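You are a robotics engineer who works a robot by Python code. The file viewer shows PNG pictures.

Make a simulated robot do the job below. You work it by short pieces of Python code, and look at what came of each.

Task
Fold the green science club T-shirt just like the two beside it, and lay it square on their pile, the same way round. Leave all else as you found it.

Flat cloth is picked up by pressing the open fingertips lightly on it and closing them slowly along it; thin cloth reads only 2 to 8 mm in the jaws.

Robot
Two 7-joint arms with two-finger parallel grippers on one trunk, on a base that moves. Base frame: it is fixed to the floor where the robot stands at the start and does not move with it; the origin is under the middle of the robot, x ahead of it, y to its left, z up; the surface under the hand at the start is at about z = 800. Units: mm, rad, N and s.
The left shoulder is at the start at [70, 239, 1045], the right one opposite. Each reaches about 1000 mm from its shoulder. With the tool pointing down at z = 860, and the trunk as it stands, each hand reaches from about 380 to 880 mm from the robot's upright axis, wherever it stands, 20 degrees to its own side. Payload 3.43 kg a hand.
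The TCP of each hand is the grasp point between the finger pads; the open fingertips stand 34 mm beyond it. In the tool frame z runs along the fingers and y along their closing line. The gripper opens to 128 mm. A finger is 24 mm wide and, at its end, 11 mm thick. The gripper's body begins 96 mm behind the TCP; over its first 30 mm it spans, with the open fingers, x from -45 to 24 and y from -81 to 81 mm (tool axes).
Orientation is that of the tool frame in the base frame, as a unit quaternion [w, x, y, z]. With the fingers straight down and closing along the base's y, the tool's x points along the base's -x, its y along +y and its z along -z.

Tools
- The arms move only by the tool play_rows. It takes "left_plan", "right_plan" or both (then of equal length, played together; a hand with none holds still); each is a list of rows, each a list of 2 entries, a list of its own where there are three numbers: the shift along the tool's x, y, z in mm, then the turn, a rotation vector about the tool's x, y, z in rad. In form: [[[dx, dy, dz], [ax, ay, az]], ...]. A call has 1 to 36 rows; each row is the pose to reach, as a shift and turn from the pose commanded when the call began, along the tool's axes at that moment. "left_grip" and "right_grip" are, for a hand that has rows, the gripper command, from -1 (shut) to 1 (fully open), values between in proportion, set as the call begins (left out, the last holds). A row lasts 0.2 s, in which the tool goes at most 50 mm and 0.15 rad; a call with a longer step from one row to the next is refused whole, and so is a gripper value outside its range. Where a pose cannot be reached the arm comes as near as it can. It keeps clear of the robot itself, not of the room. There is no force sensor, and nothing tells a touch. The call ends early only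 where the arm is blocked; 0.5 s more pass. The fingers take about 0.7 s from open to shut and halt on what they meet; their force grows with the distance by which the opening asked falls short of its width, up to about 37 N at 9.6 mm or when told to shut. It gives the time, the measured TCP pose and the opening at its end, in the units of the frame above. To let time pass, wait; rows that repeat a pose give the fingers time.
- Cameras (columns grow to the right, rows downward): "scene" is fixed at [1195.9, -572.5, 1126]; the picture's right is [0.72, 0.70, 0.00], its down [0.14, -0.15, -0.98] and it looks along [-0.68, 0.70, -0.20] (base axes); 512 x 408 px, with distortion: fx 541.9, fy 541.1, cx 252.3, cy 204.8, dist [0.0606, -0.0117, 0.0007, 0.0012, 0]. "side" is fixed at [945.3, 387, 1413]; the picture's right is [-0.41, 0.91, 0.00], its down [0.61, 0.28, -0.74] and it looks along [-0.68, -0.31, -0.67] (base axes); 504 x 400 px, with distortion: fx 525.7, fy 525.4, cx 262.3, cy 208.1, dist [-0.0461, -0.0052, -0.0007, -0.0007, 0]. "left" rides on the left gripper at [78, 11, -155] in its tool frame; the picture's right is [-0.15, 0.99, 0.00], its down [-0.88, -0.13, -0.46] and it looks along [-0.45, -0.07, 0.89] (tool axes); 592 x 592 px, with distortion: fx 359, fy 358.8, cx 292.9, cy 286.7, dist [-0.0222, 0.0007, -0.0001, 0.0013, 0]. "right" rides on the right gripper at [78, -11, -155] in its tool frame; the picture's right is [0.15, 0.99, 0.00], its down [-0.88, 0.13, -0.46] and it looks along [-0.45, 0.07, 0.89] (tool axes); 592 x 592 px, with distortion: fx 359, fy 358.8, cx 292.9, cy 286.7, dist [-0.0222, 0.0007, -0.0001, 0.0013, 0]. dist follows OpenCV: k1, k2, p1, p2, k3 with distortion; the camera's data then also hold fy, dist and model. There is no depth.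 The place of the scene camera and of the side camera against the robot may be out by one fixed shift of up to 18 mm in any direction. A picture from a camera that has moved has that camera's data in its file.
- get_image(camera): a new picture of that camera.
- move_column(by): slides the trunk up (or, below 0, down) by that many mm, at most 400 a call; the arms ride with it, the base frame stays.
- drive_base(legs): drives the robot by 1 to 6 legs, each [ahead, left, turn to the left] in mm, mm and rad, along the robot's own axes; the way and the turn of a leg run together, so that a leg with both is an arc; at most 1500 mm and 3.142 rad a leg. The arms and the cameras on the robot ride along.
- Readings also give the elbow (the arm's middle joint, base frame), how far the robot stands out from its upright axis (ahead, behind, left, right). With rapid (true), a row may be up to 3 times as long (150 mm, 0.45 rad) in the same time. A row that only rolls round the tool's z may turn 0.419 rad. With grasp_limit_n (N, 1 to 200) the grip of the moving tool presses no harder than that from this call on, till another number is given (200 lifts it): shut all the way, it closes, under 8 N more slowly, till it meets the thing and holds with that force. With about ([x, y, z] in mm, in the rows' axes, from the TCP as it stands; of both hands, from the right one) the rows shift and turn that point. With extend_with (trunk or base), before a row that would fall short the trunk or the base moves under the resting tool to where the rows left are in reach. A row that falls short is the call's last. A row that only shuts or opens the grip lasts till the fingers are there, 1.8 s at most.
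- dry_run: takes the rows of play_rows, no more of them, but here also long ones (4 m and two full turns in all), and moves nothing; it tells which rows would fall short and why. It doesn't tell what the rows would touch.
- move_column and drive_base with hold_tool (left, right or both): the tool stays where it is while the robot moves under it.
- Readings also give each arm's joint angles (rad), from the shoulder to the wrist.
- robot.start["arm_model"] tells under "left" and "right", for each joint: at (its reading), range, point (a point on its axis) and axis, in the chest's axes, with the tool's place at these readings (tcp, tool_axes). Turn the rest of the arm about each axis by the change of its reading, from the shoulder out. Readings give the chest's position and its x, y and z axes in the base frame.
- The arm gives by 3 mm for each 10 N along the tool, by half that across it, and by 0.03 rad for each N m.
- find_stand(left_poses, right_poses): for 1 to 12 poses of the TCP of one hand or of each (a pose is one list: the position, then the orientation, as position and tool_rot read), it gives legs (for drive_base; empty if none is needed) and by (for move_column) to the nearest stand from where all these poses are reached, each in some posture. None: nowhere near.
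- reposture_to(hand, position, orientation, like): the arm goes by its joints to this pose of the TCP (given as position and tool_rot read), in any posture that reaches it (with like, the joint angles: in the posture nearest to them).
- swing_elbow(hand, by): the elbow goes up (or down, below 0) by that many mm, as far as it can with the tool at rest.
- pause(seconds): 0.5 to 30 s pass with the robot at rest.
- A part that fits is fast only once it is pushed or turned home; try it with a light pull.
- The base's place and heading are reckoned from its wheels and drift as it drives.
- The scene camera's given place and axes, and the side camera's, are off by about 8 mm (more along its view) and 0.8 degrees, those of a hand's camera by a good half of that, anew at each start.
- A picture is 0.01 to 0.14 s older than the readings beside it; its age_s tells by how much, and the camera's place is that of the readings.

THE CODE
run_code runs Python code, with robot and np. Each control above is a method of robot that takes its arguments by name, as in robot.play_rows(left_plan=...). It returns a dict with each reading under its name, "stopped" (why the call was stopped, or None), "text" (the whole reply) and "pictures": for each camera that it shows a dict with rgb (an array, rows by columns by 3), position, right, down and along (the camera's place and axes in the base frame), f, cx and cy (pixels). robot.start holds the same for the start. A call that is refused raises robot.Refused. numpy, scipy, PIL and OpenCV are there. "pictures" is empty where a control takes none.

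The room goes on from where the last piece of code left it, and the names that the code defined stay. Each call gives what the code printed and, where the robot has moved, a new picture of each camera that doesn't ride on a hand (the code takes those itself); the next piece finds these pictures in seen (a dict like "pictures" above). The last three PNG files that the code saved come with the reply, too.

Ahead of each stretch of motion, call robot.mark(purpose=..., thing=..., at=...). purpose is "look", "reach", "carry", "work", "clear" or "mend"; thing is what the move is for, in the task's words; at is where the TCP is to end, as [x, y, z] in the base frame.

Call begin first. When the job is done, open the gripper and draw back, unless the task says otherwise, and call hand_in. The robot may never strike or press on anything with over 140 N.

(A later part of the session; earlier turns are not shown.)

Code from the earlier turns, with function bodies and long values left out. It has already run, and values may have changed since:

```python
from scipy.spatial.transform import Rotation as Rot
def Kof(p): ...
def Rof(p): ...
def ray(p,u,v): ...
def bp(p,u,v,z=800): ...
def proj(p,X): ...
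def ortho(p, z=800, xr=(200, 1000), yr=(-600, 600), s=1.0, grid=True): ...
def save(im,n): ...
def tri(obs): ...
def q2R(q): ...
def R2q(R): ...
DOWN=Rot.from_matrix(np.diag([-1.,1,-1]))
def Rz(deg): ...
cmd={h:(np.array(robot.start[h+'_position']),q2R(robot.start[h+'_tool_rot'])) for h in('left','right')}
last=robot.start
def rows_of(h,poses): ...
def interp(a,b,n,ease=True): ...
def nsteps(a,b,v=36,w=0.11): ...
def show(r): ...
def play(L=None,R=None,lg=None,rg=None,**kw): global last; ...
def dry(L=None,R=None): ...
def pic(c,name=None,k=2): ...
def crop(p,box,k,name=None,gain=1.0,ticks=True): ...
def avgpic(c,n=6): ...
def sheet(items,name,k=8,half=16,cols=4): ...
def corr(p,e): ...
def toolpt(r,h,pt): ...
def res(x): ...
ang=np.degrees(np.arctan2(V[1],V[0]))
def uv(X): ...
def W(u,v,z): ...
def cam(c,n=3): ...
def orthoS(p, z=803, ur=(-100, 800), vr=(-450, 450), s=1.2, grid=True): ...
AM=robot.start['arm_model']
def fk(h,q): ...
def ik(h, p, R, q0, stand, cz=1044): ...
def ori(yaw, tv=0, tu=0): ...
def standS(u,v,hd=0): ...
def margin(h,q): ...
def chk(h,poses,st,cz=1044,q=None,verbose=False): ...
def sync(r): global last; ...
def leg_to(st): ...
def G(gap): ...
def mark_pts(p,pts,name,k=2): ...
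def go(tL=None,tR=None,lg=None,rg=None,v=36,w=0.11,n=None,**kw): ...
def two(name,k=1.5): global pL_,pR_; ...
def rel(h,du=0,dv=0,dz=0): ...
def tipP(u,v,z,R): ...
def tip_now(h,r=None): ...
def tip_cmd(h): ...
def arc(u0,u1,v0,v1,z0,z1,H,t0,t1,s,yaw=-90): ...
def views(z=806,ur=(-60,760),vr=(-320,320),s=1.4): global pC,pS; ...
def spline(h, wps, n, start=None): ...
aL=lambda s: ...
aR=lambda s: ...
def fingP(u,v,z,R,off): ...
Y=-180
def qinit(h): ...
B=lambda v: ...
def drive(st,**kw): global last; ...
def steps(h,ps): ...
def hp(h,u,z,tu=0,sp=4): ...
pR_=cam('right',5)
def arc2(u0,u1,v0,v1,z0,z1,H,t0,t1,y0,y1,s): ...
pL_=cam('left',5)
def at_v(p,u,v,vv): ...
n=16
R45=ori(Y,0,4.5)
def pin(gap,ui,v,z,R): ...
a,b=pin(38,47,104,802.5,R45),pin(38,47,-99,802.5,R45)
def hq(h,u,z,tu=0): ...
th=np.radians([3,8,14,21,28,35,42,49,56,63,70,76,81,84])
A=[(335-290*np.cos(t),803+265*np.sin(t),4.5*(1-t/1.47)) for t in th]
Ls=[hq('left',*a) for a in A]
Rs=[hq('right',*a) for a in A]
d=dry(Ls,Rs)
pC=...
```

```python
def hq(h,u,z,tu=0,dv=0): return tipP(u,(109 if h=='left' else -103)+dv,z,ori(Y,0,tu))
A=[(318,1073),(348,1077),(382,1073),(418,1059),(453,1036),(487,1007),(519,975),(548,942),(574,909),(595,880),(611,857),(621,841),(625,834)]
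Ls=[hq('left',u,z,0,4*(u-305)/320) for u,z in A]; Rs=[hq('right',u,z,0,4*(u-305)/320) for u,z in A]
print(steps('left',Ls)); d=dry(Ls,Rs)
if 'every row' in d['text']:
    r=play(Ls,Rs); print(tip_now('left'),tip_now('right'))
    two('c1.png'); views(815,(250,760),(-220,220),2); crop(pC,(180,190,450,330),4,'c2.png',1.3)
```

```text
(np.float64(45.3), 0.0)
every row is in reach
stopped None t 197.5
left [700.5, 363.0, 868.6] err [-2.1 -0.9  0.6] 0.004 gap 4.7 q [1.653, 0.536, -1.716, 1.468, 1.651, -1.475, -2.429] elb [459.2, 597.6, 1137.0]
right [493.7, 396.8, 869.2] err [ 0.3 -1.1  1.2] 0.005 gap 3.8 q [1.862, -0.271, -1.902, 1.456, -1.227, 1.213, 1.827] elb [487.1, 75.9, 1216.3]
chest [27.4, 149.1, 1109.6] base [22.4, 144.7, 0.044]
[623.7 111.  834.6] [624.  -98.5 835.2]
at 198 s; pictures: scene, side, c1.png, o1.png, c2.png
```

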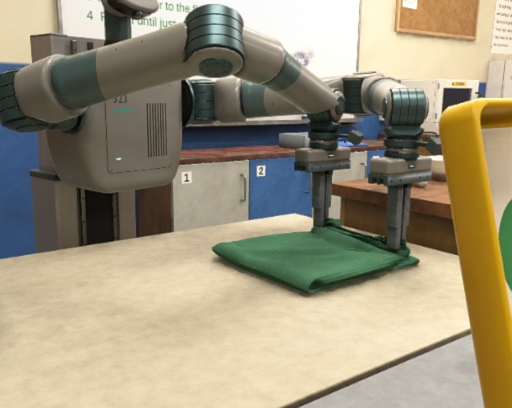

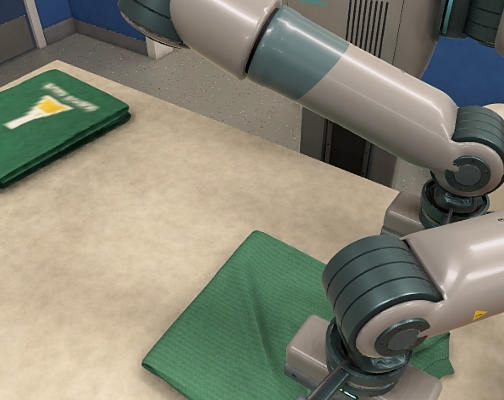

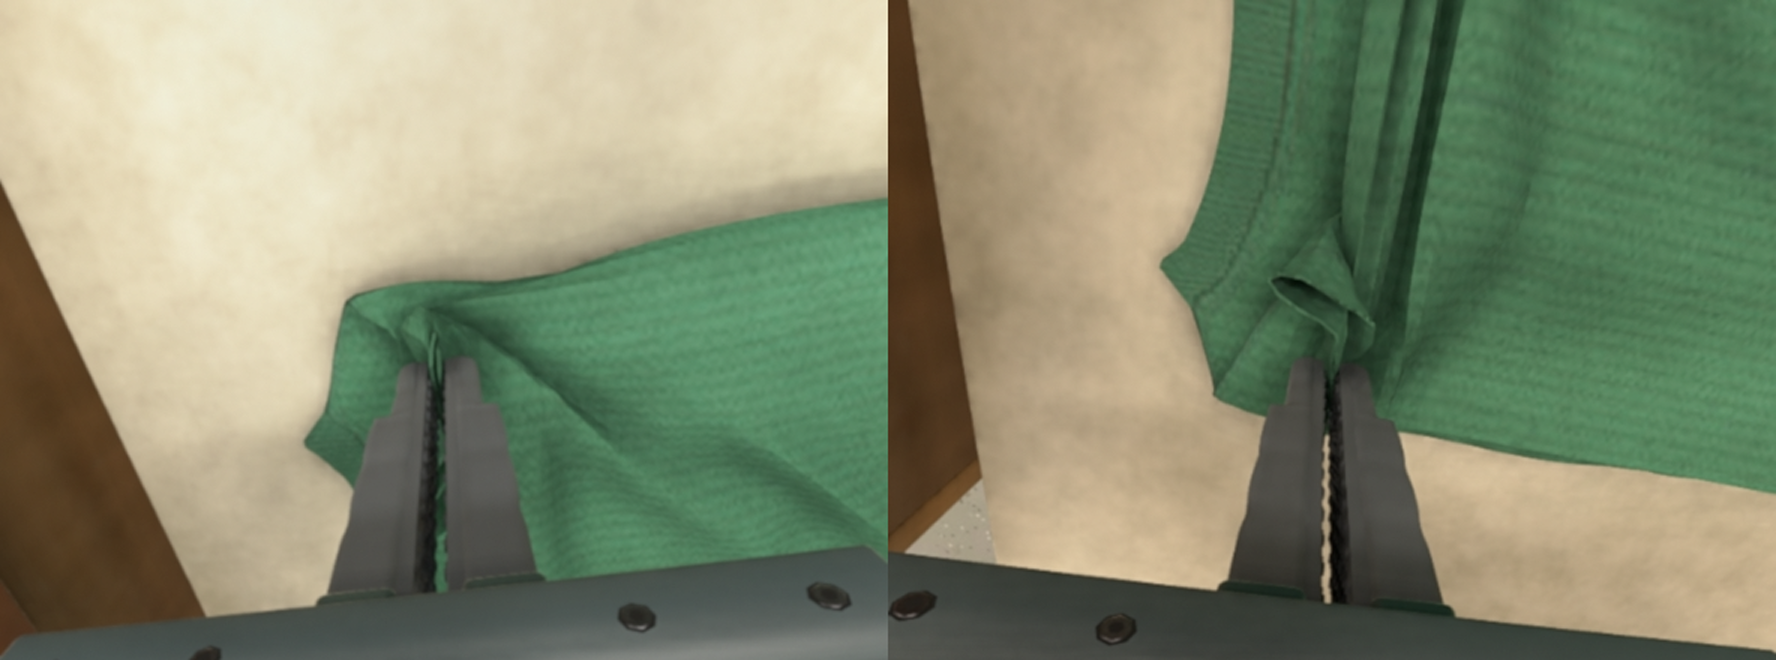

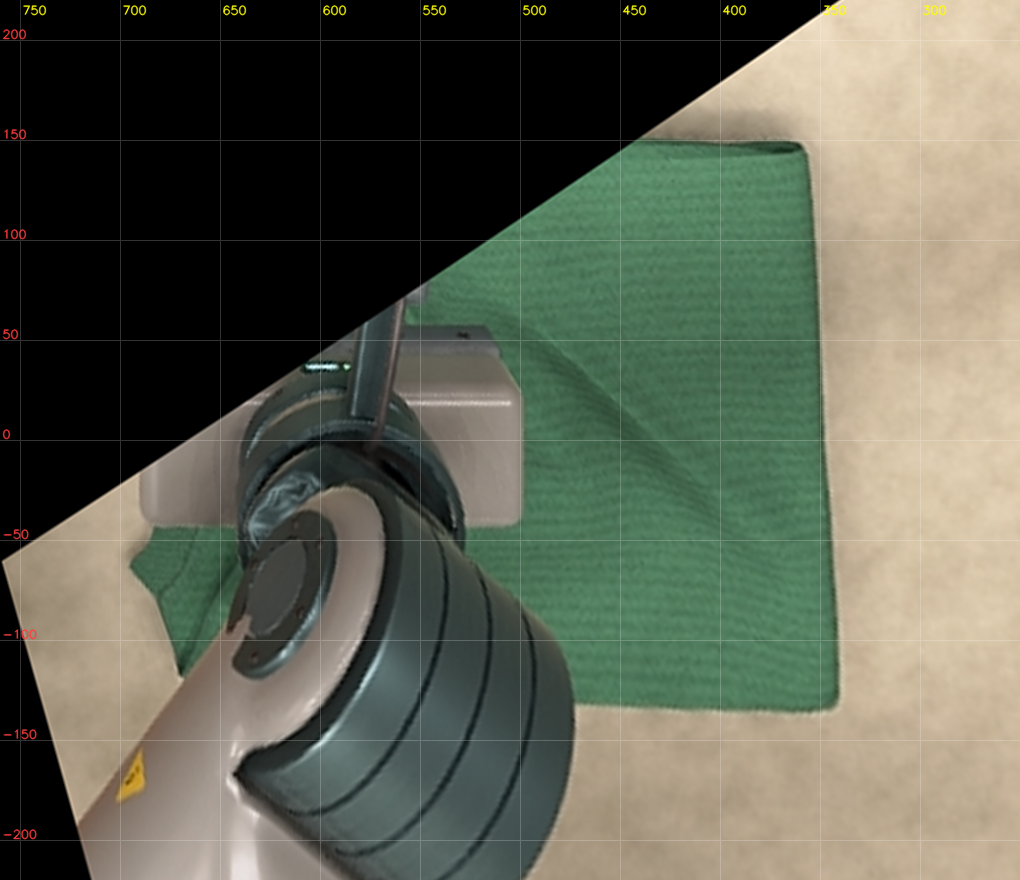

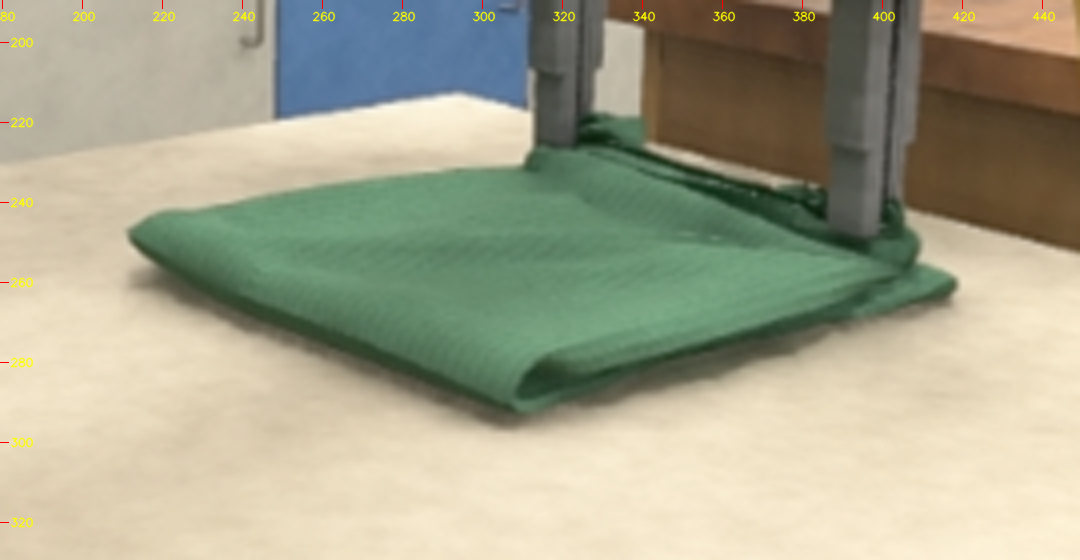

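```python
pL_,pR_,pC,pS=cam('left',5),cam('right',5),cam('scene',6),cam('side',6)
save(np.hstack([orthoS(pL_,812,(420,740),(-200,200),2.2),orthoS(pR_,812,(420,740),(-200,200),2.2)]),'o1.png')
crop(pC,(280,205,430,305),8,'c2.png',1.4); crop(pS,(120,220,340,400),5,'c1.png',1.3)
for nm,a,b in (('far fold corner',(308,289),(142,366)),('near fold corner',(212,248),(257,232))):
    X,e=tri([(pC,*a),(pS,*b)]); print(nm,uv(X).round(1),X[2].round(1),e)
```

```text
far fold corner [361.  148.2] 812.6 [array([0.2, 0.2]), array([ 0. , -0.4])]
near fold corner [ 350.6 -126.5] 820.4 [array([0.2, 0.2]), array([-0. , -0.3])]
at 198 s; pictures: o1.png, c2.png, c1.png
```

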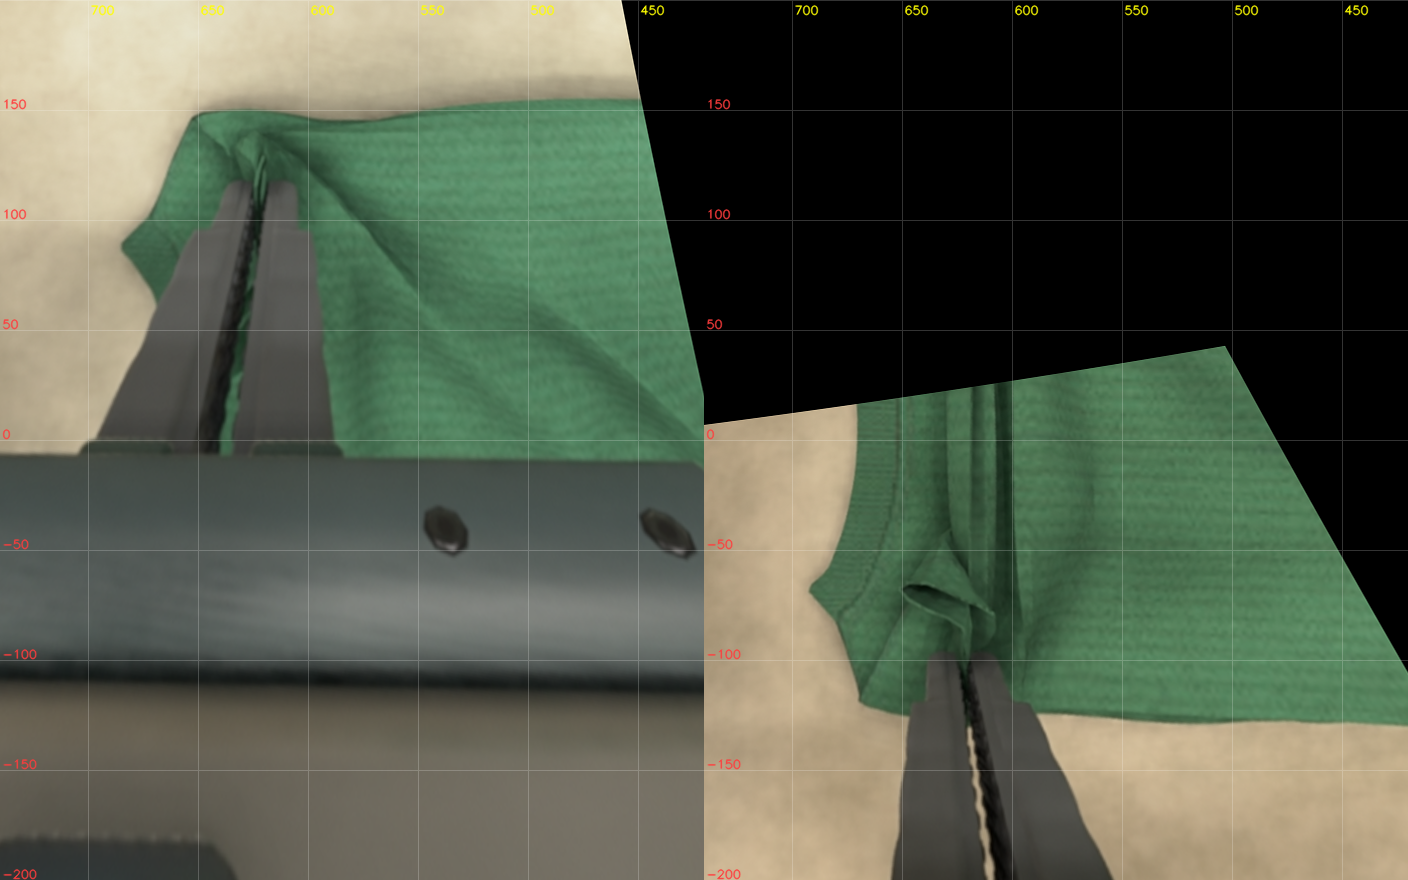

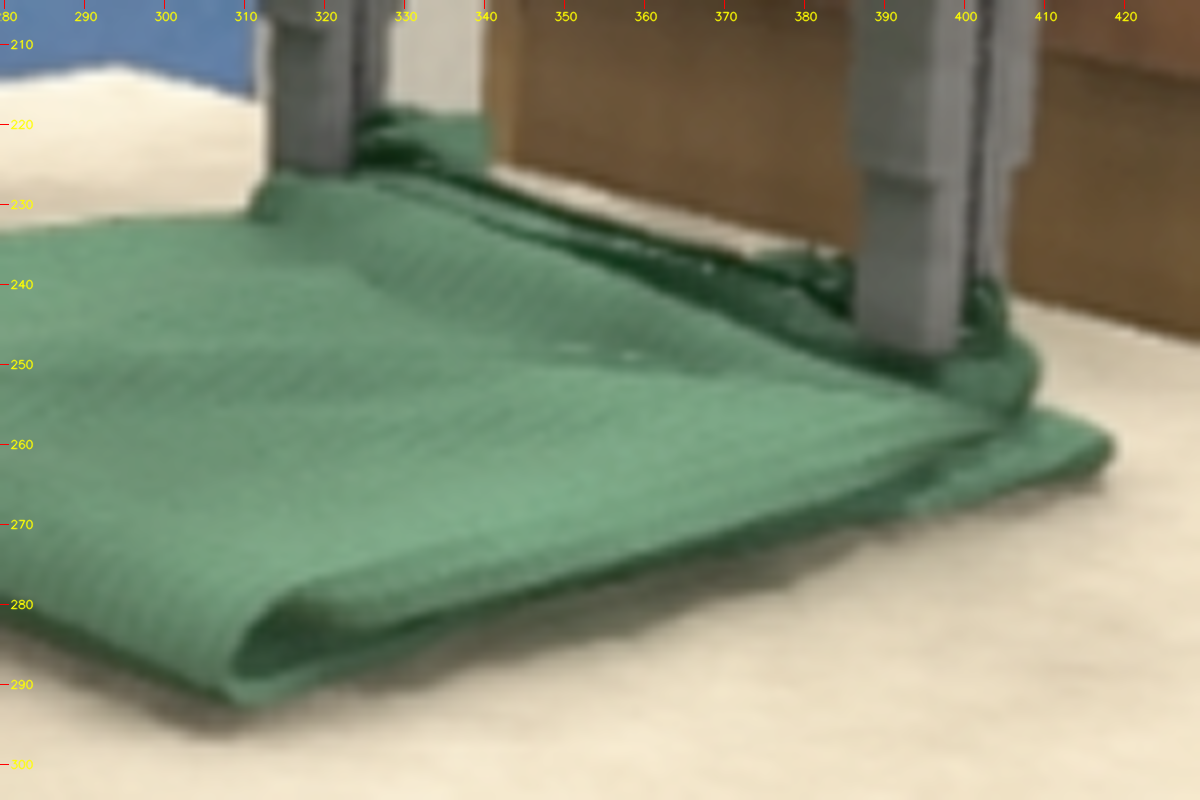

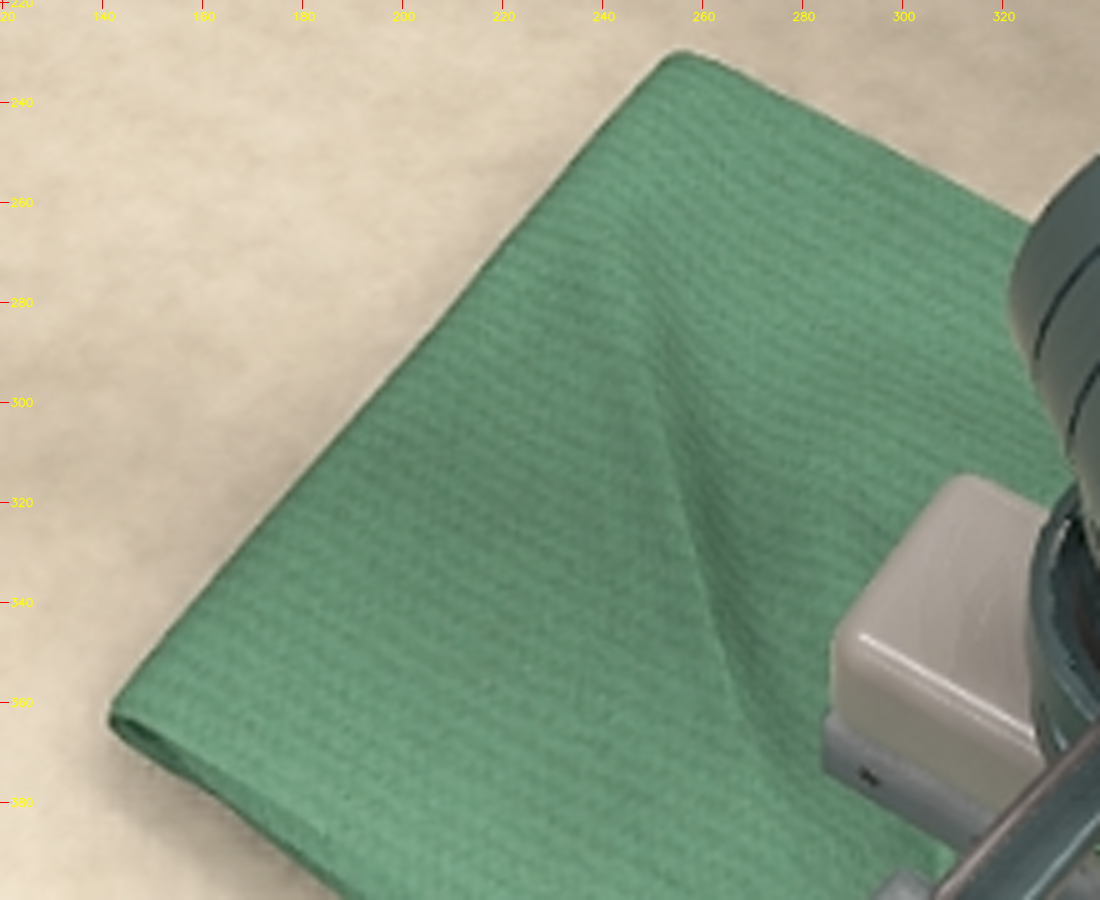

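```python
o=29+5.5
def wp(v): 
    return [tipP(625,v,835,ori(Y,0,0)),tipP(623,v,838,ori(Y,0,3)),fingP(585,v,835,ori(Y,0,8),o),fingP(584,v,827,ori(Y,0,12),o)]+\
      [fingP(u,v,z,ori(Y,0,14),o) for u,z in((594,824),(608,823),(622,822),(636,821),(648,821),(654,826),(648,850),(610,885))]
Ls,Rs=wp(108),wp(-94)
print(steps('left',Ls)); d=dry(Ls,Rs)
if 'every row' in d['text']:
    robot.mark(purpose='clear',thing='hem of the green T-shirt',at=Ls[-1][0].tolist())
    play(Ls,Rs,G(58),G(58))
    two('c1.png'); pC=cam('scene'); crop(pC,(180,190,450,330),4,'c2.png',1.3)
    save(np.hstack([orthoS(pL_,815,(420,740),(-200,200),2.2),orthoS(pR_,815,(420,740),(-200,200),2.2)]),'o1.png')
```

```text
(np.float64(51.7), 0.087)
every row is in reach
Traceback (most recent call last):
  File "code64", line 10, in <module>
    play(Ls,Rs,G(58),G(58))
    ~~~~^^^^^^^^^^^^^^^^^^^
  File "code3", line 33, in play
    r=robot.play_rows(**a,**kw); last=r
Refused: row 12 steps farther than a row can; nothing moved
at 198 s; pictures: scene, side
```

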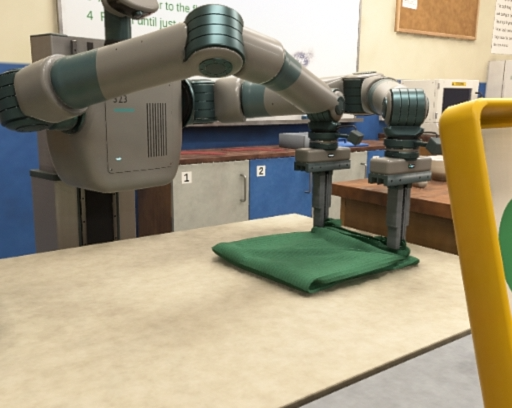

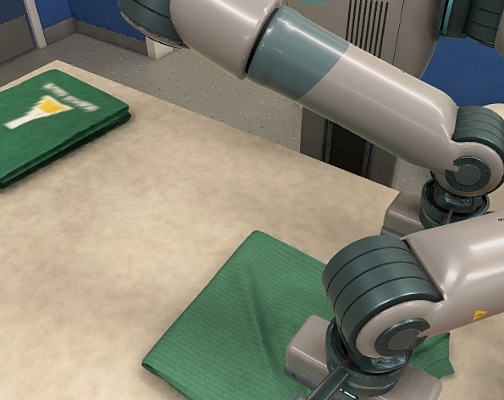

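```python
Ls[-1]=fingP(622,108,880,ori(Y,0,14),o); Rs[-1]=fingP(622,-94,880,ori(Y,0,14),o)
play(Ls,Rs,G(58),G(58))
two('c1.png'); pC=cam('scene'); crop(pC,(180,190,450,330),4,'c2.png',1.3)
save(np.hstack([orthoS(pL_,815,(420,740),(-200,200),2.2),orthoS(pR_,815,(420,740),(-200,200),2.2)]),'o1.png')
```

```text
stopped None t 201.8
left [700.6, 384.1, 921.8] err [-0.7 -2.5  0.5] 0.008 gap 57.7 q [1.778, 0.48, -1.796, 1.489, 1.592, -1.63, -2.37] elb [460.6, 580.2, 1186.5]
right [501.9, 418.7, 921.4] err [-0.  -0.4  0.1] 0.004 gap 58.2 q [1.904, -0.169, -1.827, 1.567, -1.304, 1.038, 1.885] elb [493.0, 32.4, 1241.6]
chest [28.2, 149.3, 1112.4] base [22.4, 144.7, 0.044]
at 202 s; pictures: scene, side, c1.png, c2.png, o1.png
```

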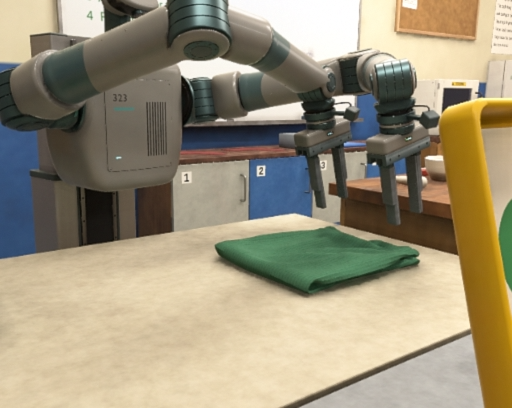

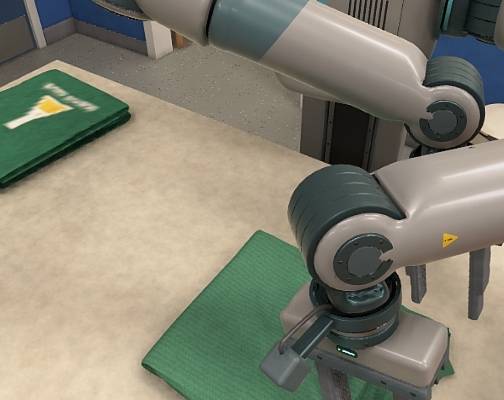

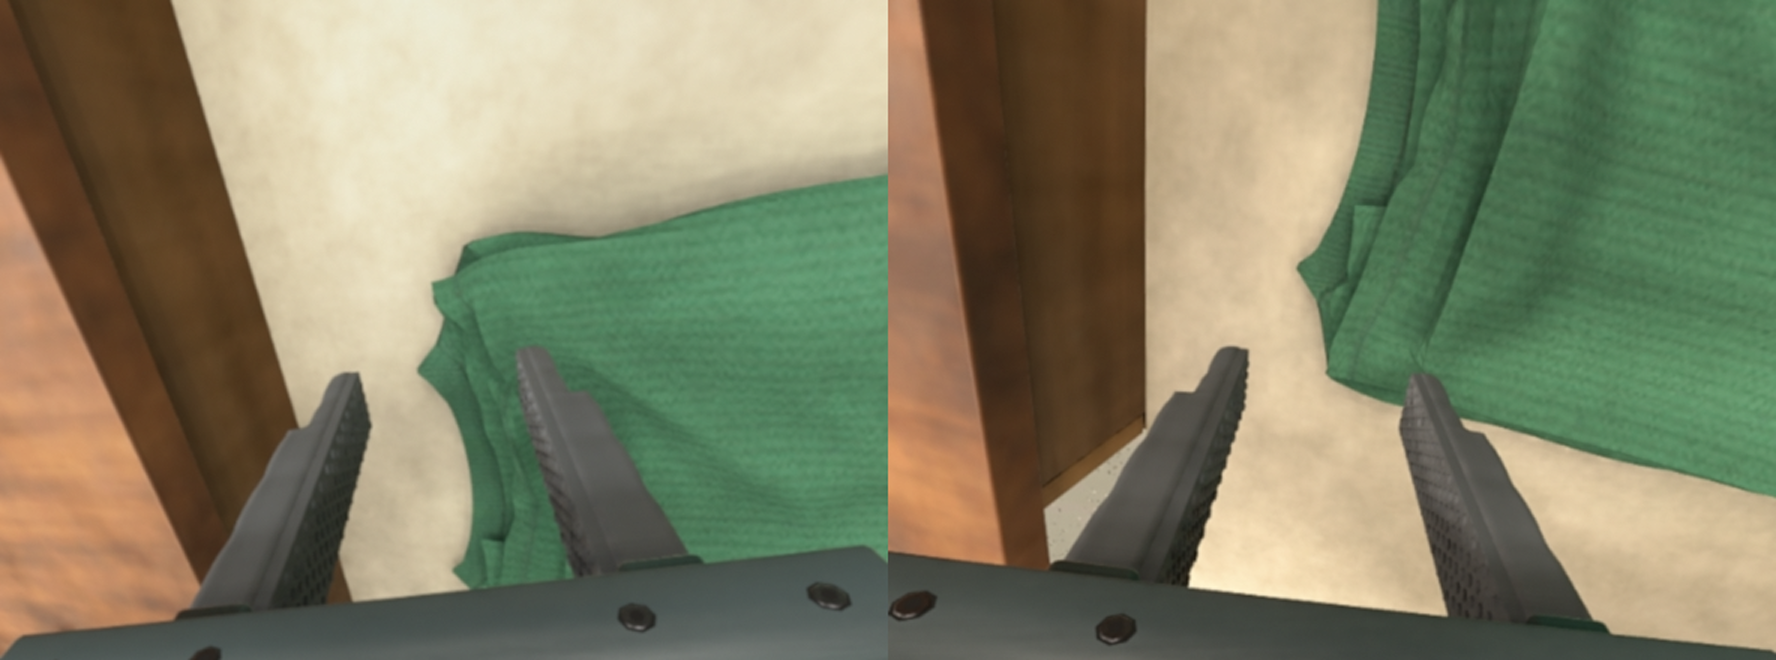

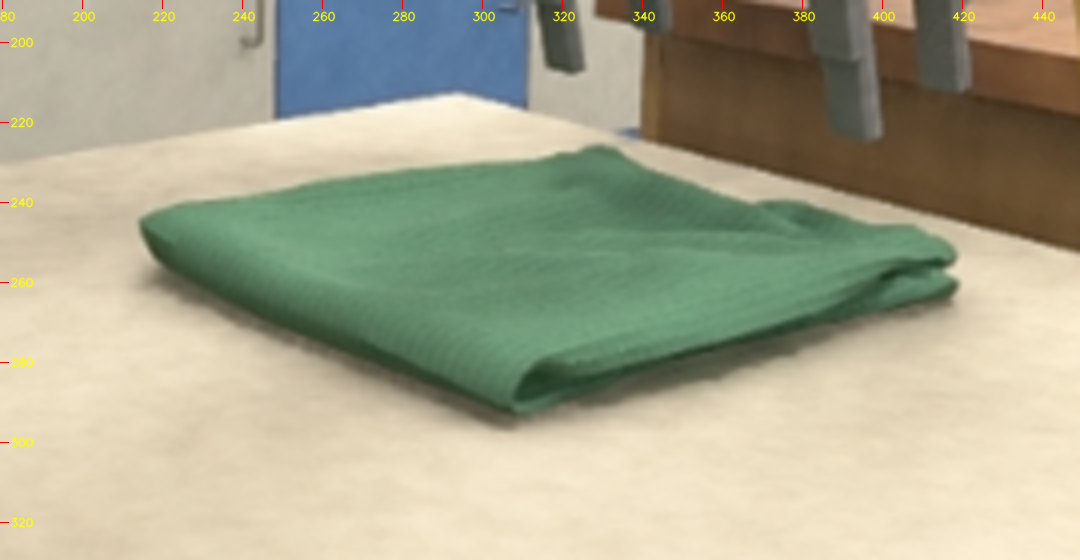

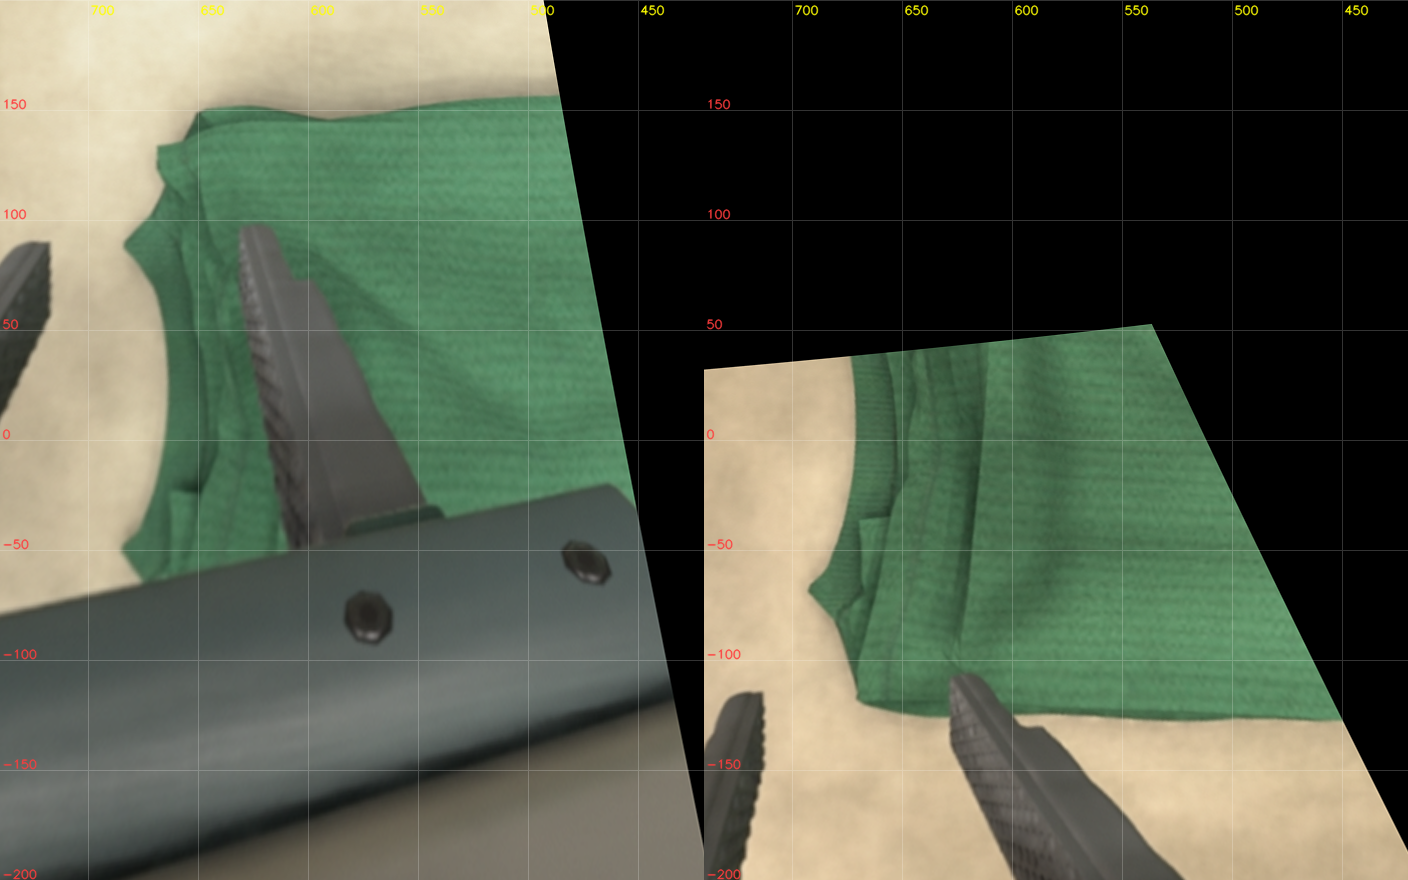

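```python
print(tip_now('left'),tip_now('right'))
two('h.png')
views(812,(250,800),(-250,250),2)
save(pS['rgb'],'s.png') if False else None
```

```text
[652.8 107.6 888.8] [655.1 -94.  888.4]
at 202 s; pictures: h.png, o1.png
```

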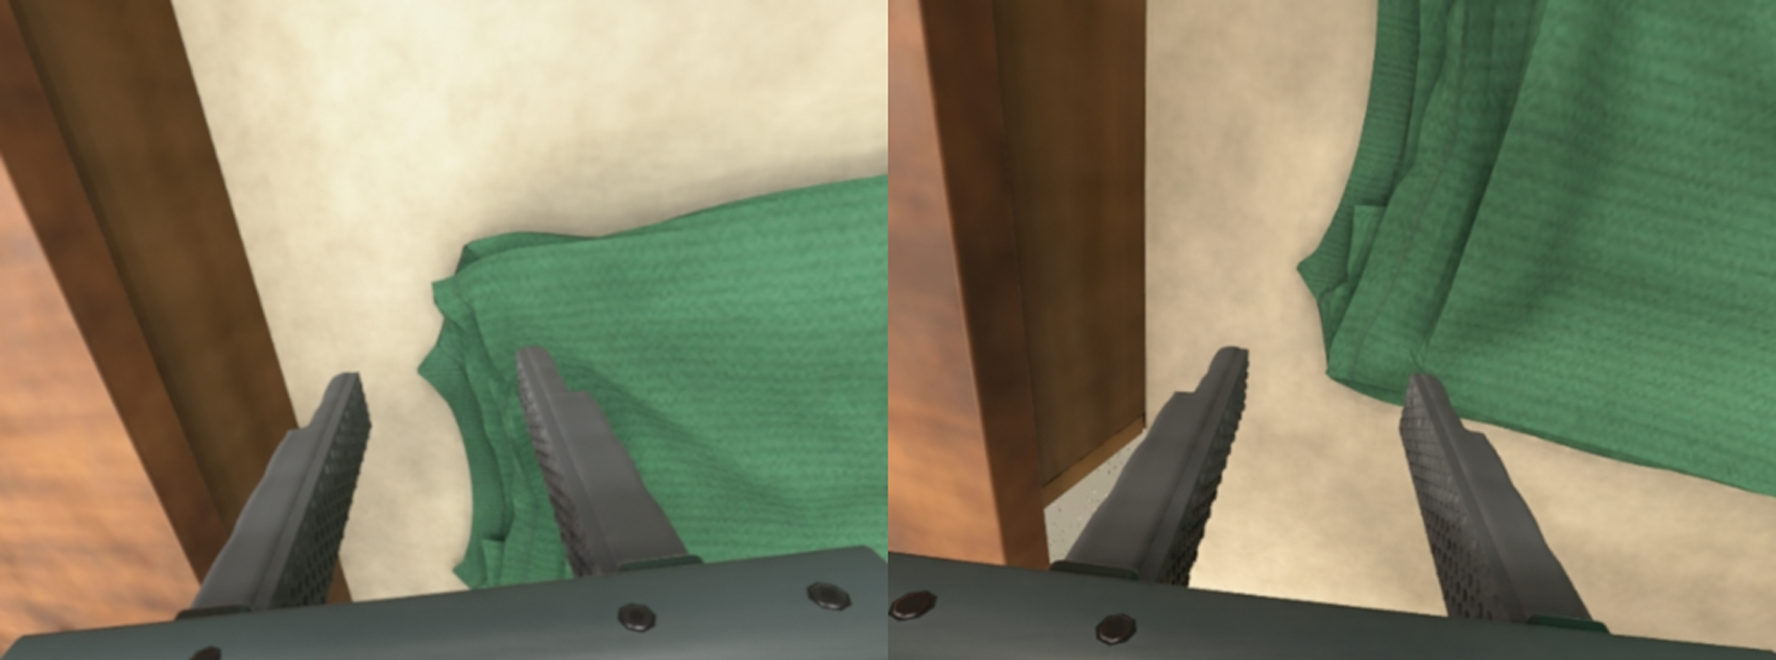

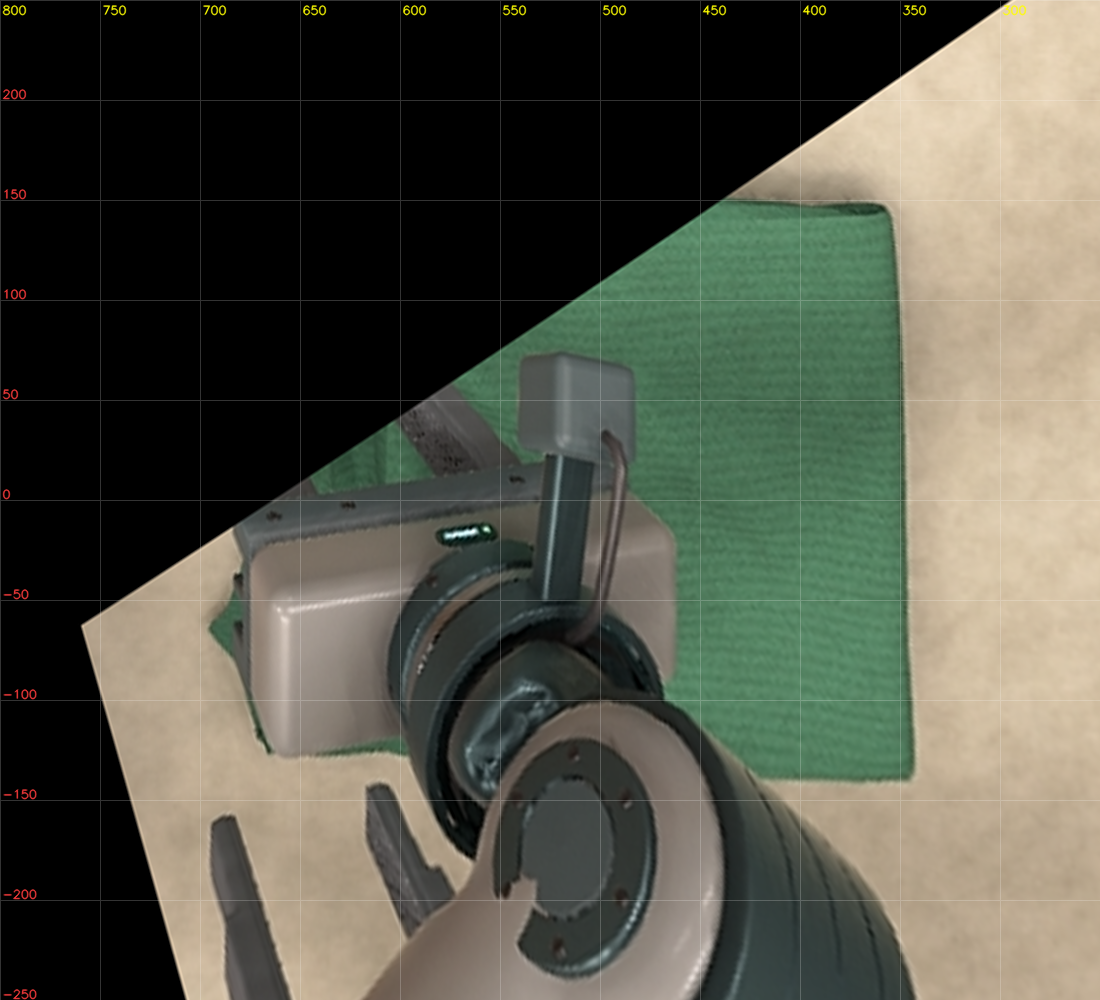

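```python
AP=-4.7
def PU(a,b):
    # pile frame: a to the left along fold edge, b from the fold-edge middle toward the collar
    c,s=np.cos(np.radians(AP)),np.sin(np.radians(AP))
    return np.array([-205+a*c+b*s,-290-a*s+b*c])
def oriP(t): return Rz(ang+AP)*Rot.from_rotvec(np.radians([0,-t,0]))*Rz(-90)*DOWN
print(PU(133,0),PU(-133,0),PU(0,352),PU(137,320))
HS=103.5
path=[(350,1175,0),(330,1125,5),(250,1060,15),(160,980,28),(80,900,40),(30,850,48),(-40,852,48),(-60,930,40)]
qL0=np.array([1.0,0.48,-1.2,1.49,1.2,-1.2,-0.8]); 
def hang(b,z,t): return {h:tipP(*PU(sg*HS,b),z,oriP(t)) for h,sg in(('left',1),('right',-1))}
st0=tuple(last['robot x, y, heading'])
# first get the postures after lift and turn at the present stand
def lift_poses(uc,vc,z,yaw,tu=0):
    a=np.radians(yaw+180); d=np.array([np.sin(a),np.cos(a)])*HS   # toward the left hand
    R=ori(yaw,0,0) if tu==0 else ori(yaw,0,tu)
    return {'left':tipP(uc+d[0],vc+d[1],z,R),'right':tipP(uc-d[0],vc-d[1],z,R)}
for cz in (1200,1280,1350,1420):
    seq=[lift_poses(382,8,810+cz-1112,-180,15),lift_poses(420,8,1175,-180,0)]+[lift_poses(420+ (y+180)/102*10,8+(y+180)/102*60,1175,y) for y in (-160,-140,-120,-100,-78)]
    Q={}
    for h in('left','right'):
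        q=np.array(last[h+'_joint angles']); out=[]
        for s_ in seq:
            q,e,pts=ik(h,*s_[h],q,st0,cz); out.append((round(float(e)),)+margin(h,q))
        Q[h]=q; print(cz,h,out,q.round(2))
    for vs in(-640,-700,-760):
        b=vs+290; st=standS(*PU(0,b),AP)
        for h in('left','right'):
            print('    ',vs,h,chk(h,[hang(*p)[h] for p in path],st,cz,Q[h]))
```

```text
[ -72.447 -279.102] [-337.553 -300.898] [-233.842   60.816] [-94.681  40.15 ]
1200 left [(0, 0.36, 2), (0, 0.2, 6), (0, 0.21, 6), (0, 0.22, 6), (0, 0.24, 6), (0, 0.27, 6), (0, 0.32, 6)] [ 2.07  0.43 -1.7   1.51  2.02 -1.69 -0.49]
1200 right [(0, 0.25, 4), (0, 0.48, 6), (0, 0.41, 6), (0, 0.33, 6), (0, 0.25, 6), (0, 0.19, 6), (0, 0.15, 6)] [ 1.9   0.4  -1.43  1.49 -1.27  1.86 -0.42]
     -640 left [(0, 0.27, 6), (0, 0.42, 6), (0, 0.59, 6), (0, 0.1, 4), (58, 0.02, 4), (65, 0.02, 4), (90, 0.02, 2), (129, 0.02, 6)]
     -640 right [(0, 0.13, 6), (0, 0.26, 6), (0, 0.38, 6), (0, 0.11, 4), (57, 0.02, 4), (64, 0.02, 4), (89, 0.02, 2), (127, 0.02, 6)]
     -700 left [(0, 0.21, 6), (0, 0.4, 6), (0, 0.61, 6), (0, 0.27, 4), (16, 0.02, 4), (37, 0.02, 4), (69, 0.02, 4), (109, 0.02, 4)]
     -700 right [(0, 0.14, 6), (0, 0.27, 6), (0, 0.42, 6), (0, 0.28, 4), (15, 0.02, 4), (36, 0.02, 4), (68, 0.02, 4), (108, 0.02, 4)]
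     -760 left [(29, 0.14, 4), (0, 0.34, 6), (0, 0.59, 6), (0, 0.46, 4), (0, 0.12, 4), (0, 0.02, 4), (43, 0.02, 4), (77, 0.02, 4)]
     -760 right [(29, 0.14, 4), (0, 0.3, 6), (0, 0.5, 6), (0, 0.46, 4), (0, 0.12, 4), (0, 0.02, 5), (42, 0.02, 4), (76, 0.02, 6)]
1280 left [(0, 0.36, 2), (0, 0.31, 6), (0, 0.32, 6), (0, 0.33, 6), (0, 0.35, 6), (0, 0.38, 6), (0, 0.42, 6)] [ 1.96  0.47 -1.71  1.62  1.92 -1.59 -0.43]
1280 right [(0, 0.25, 4), (0, 0.58, 4), (0, 0.54, 4), (0, 0.48, 6), (0, 0.41, 6), (0, 0.36, 6), (0, 0.31, 6)] [ 1.86  0.44 -1.56  1.6  -1.3   1.69 -0.39]
     -640 left [(0, 0.37, 6), (0, 0.51, 6), (0, 0.55, 4), (0, 0.12, 4), (25, 0.02, 4), (11, 0.02, 4), (28, 0.02, 4), (96, 0.02, 4)]
     -640 right [(0, 0.29, 6), (0, 0.41, 6), (0, 0.52, 6), (0, 0.12, 4), (24, 0.02, 4), (20, 0.02, 6), (58, 0.02, 6), (96, 0.02, 2)]
     -700 left [(0, 0.33, 6), (0, 0.5, 6), (0, 0.67, 6), (0, 0.29, 4), (0, 0.07, 4), (0, 0.05, 6), (15, 0.02, 4), (80, 0.02, 4)]
     -700 right [(0, 0.27, 6), (0, 0.42, 6), (0, 0.56, 6), (0, 0.29, 4), (0, 0.07, 4), (2, 0.02, 5), (27, 0.02, 6), (79, 0.02, 4)]
     -760 left [(12, 0.14, 4), (0, 0.44, 6), (0, 0.65, 6), (0, 0.47, 4), (0, 0.21, 4), (0, 0.17, 4), (0, 0.02, 6), (52, 0.02, 4)]
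     -760 right [(13, 0.14, 4), (0, 0.42, 6), (0, 0.61, 6), (0, 0.47, 4), (0, 0.17, 5), (1, 0.02, 3), (2, 0.02, 3), (51, 0.02, 4)]
1350 left [(0, 0.36, 2), (0, 0.4, 6), (0, 0.41, 6), (0, 0.42, 6), (0, 0.44, 6), (0, 0.46, 6), (0, 0.49, 6)] [ 1.85  0.48 -1.73  1.69  1.81 -1.52 -0.39]
1350 right [(0, 0.25, 4), (0, 0.51, 4), (0, 0.48, 4), (0, 0.49, 4), (0, 0.55, 4), (0, 0.51, 6), (0, 0.47, 6)] [ 1.82  0.45 -1.7   1.67 -1.34  1.54 -0.38]
     -640 left [(0, 0.45, 6), (0, 0.58, 6), (0, 0.55, 4), (0, 0.18, 4), (0, 0.08, 4), (0, 0.02, 6), (0, 0.02, 6), (52, 0.02, 4)]
     -640 right [(0, 0.43, 6), (0, 0.56, 6), (0, 0.55, 4), (0, 0.18, 4), (0, 0.02, 5), (26, 0.02, 6), (54, 0.02, 6), (56, 0.02, 6)]
     -700 left [(0, 0.42, 6), (0, 0.57, 6), (0, 0.7, 6), (0, 0.34, 4), (0, 0.19, 4), (0, 0.17, 6), (0, 0.02, 6), (38, 0.02, 4)]
     -700 right [(0, 0.4, 6), (0, 0.55, 6), (0, 0.68, 6), (0, 0.34, 4), (0, 0.02, 5), (23, 0.02, 5), (28, 0.02, 6), (37, 0.02, 4)]
     -760 left [(3, 0.14, 4), (0, 0.53, 6), (0, 0.72, 6), (0, 0.52, 4), (0, 0.33, 4), (0, 0.33, 4), (0, 0.15, 6), (12, 0.02, 4)]
     -760 right [(4, 0.14, 4), (0, 0.53, 6), (0, 0.72, 6), (0, 0.52, 4), (0, 0.03, 5), (19, 0.02, 3), (23, 0.02, 3), (11, 0.02, 4)]
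1420 left [(0, 0.36, 2), (0, 0.49, 6), (0, 0.49, 6), (0, 0.5, 6), (0, 0.51, 6), (0, 0.53, 6), (0, 0.55, 6)] [ 1.73  0.49 -1.74  1.71  1.7  -1.46 -0.36]
1420 right [(0, 0.25, 4), (0, 0.48, 4), (0, 0.45, 4), (0, 0.46, 4), (0, 0.53, 4), (0, 0.64, 4), (0, 0.62, 6)] [ 1.79  0.44 -1.84  1.69 -1.39  1.38 -0.37]
     -640 left [(0, 0.52, 6), (0, 0.64, 6), (0, 0.58, 4), (0, 0.27, 4), (0, 0.24, 4), (0, 0.16, 6), (0, 0.02, 6), (0, 0.02, 6)]
     -640 right [(0, 0.58, 6), (0, 0.7, 3), (0, 0.58, 4), (0, 0.27, 4), (10, 0.02, 5), (46, 0.02, 3), (56, 0.02, 6), (31, 0.02, 6)]
     -700 left [(0, 0.49, 6), (0, 0.63, 6), (0, 0.74, 6), (0, 0.43, 4), (0, 0.35, 4), (0, 0.31, 6), (0, 0.15, 6), (0, 0.02, 6)]
     -700 right [(0, 0.53, 6), (0, 0.69, 6), (0, 0.68, 3), (0, 0.4, 5), (5, 0.02, 5), (41, 0.02, 5), (47, 0.02, 3), (8, 0.02, 3)]
     -760 left [(0, 0.26, 4), (0, 0.58, 2), (0, 0.78, 6), (0, 0.6, 4), (0, 0.47, 4), (0, 0.46, 6), (0, 0.3, 6), (0, 0.14, 4)]
     -760 right [(0, 0.24, 4), (0, 0.57, 2), (0, 0.7, 3), (0, 0.46, 5), (0, 0.02, 5), (36, 0.02, 5), (42, 0.02, 3), (4, 0.02, 3)]
at 202 s; pictures: none, as the robot has not moved
```

```python
print(np.round(AM['left']['range'],2).tolist()); print(np.round(AM['right']['range'],2).tolist())
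def dense(path,k=3):
    P=np.array(path,float); t=np.arange(len(P)); tt=np.linspace(0,len(P)-1,(len(P)-1)*k+1)
    return np.array([np.interp(tt,t,P[:,i]) for i in range(3)]).T
for cz in (1240,1300,1360):
    seq=[lift_poses(382,8,810+cz-1112,-180,15),lift_poses(420,8,1175,-180,0)]+[lift_poses(420+ (y+180)/102*10,8+(y+180)/102*60,1175,y) for y in (-160,-140,-120,-100,-78)]
    Q={}
    for h in('left','right'):
        q=np.array(last[h+'_joint angles'])
        for s_ in seq: q,e,pts=ik(h,*s_[h],q,st0,cz)
        Q[h]=q
    for T in(25,35,42):
      path=[(350,1170,8),(330,1125,10),(250,1060,T*0.5),(160,980,T*0.75),(80,900,T*.9),(30,850,T),(-25,852,T),(-30,930,T*0.5)]
      for vs in(-730,-770,-800):
        b=vs+290; st=standS(*PU(0,b),AP); o=[]
        for h in('left','right'):
            r=chk(h,[hang(*p)[h] for p in dense(path,2)],st,cz,Q[h]); i=int(np.argmin([x[1] for x in r]))
            o.append((max(x[0] for x in r),r[i][1:],i))
        print(cz,T,vs,o)
```

```text
[[-1.15, 2.97], [-0.4, 2.57], [-2.57, 2.57], [0.03, 2.51], [-2.86, 2.86], [-2.01, 2.01], [-3.0, 3.0]]
[[-1.15, 2.97], [-0.4, 2.57], [-2.57, 2.57], [0.03, 2.51], [-2.86, 2.86], [-2.01, 2.01], [-3.0, 3.0]]
1240 25 -730 [(9, (0.02, 4), 12), (9, (0.02, 4), 12)]
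1240 25 -770 [(0, (0.08, 4), 12), (0, (0.08, 4), 12)]
1240 25 -800 [(20, (0.14, 4), 0), (20, (0.14, 4), 0)]
1240 35 -730 [(28, (0.02, 4), 11), (27, (0.02, 4), 11)]
1240 35 -770 [(0, (0.02, 4), 12), (0, (0.02, 4), 12)]
1240 35 -800 [(20, (0.09, 4), 12), (20, (0.09, 4), 12)]
1240 42 -730 [(39, (0.02, 4), 11), (38, (0.02, 4), 11)]
1240 42 -770 [(12, (0.02, 4), 12), (11, (0.02, 4), 12)]
1240 42 -800 [(20, (0.05, 4), 13), (20, (0.06, 4), 13)]
1300 25 -730 [(0, (0.06, 4), 13), (0, (0.06, 4), 13)]
1300 25 -770 [(0, (0.16, 4), 13), (0, (0.16, 4), 13)]
1300 25 -800 [(10, (0.14, 4), 0), (10, (0.14, 4), 0)]
1300 35 -730 [(4, (0.02, 4), 13), (4, (0.02, 5), 12)]
1300 35 -770 [(0, (0.1, 4), 13), (0, (0.07, 5), 12)]
1300 35 -800 [(10, (0.14, 4), 0), (10, (0.11, 5), 12)]
1300 42 -730 [(12, (0.02, 4), 13), (11, (0.02, 5), 10)]
1300 42 -770 [(0, (0.07, 4), 13), (0, (0.02, 5), 10)]
1300 42 -800 [(10, (0.13, 4), 13), (10, (0.02, 5), 10)]
1360 25 -730 [(0, (0.14, 4), 14), (0, (0.14, 4), 14)]
1360 25 -770 [(0, (0.24, 4), 14), (0, (0.21, 5), 12)]
1360 25 -800 [(4, (0.14, 4), 0), (4, (0.14, 4), 0)]
1360 35 -730 [(0, (0.09, 4), 14), (0, (0.02, 5), 10)]
1360 35 -770 [(0, (0.19, 4), 14), (0, (0.02, 5), 11)]
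1360 35 -800 [(4, (0.14, 4), 0), (4, (0.02, 5), 12)]
1360 42 -730 [(0, (0.07, 4), 14), (13, (0.02, 5), 9)]
1360 42 -770 [(0, (0.16, 4), 14), (10, (0.02, 5), 9)]
1360 42 -800 [(4, (0.14, 4), 0), (8, (0.02, 5), 9)]
at 202 s; pictures: none, as the robot has not moved
```

```python
Rg=ori(Y,0,8)
tL=pin(58,398,112,868,Rg); tR=pin(58,390,-93,868,Rg)
n=9
pl=interp(cmd['left'],tL,n); pr=interp(cmd['right'],tR,n)
print(steps('left',pl),steps('right',pr))
d=dry(pl,pr)
if 'every row' in d['text'] and max(steps('left',pl)[0],steps('right',pr)[0])<50:
    robot.mark(purpose='reach',thing='fold edge of the green T-shirt',at=[float(x) for x in (tL[0]+tR[0])/2])
    play(pl,pr)
    two('h.png')
    a=orthoS(pL_,815,(280,480),(0,220),2.5); b=orthoS(pR_,815,(280,480),(-200,20),2.5)
    save(np.hstack([a,b]),'o2.png')
    print(tip_now('left'),tip_now('right'))
```

```text
(np.float64(40.4), 0.015) (np.float64(41.5), 0.015)
every row is in reach
stopped None t 204.9
left [658.9, 105.4, 897.6] err [-0.9 -1.6  0.7] 0.004 gap 57.7 q [1.705, 0.007, -1.719, 1.307, 1.67, -1.588, -2.065] elb [508.1, 379.3, 1161.9]
right [456.4, 131.9, 897.4] err [ 0.2 -0.2  0.5] 0.008 gap 58.2 q [2.009, 0.393, -2.0, 2.271, -1.468, 0.998, 1.998] elb [482.9, -206.0, 1276.0]
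chest [28.2, 148.4, 1110.9] base [22.4, 144.7, 0.044]
[367.6 111.3 863.9] [361.3 -92.8 863.7]
at 205 s; pictures: scene, side, h.png, o2.png
```

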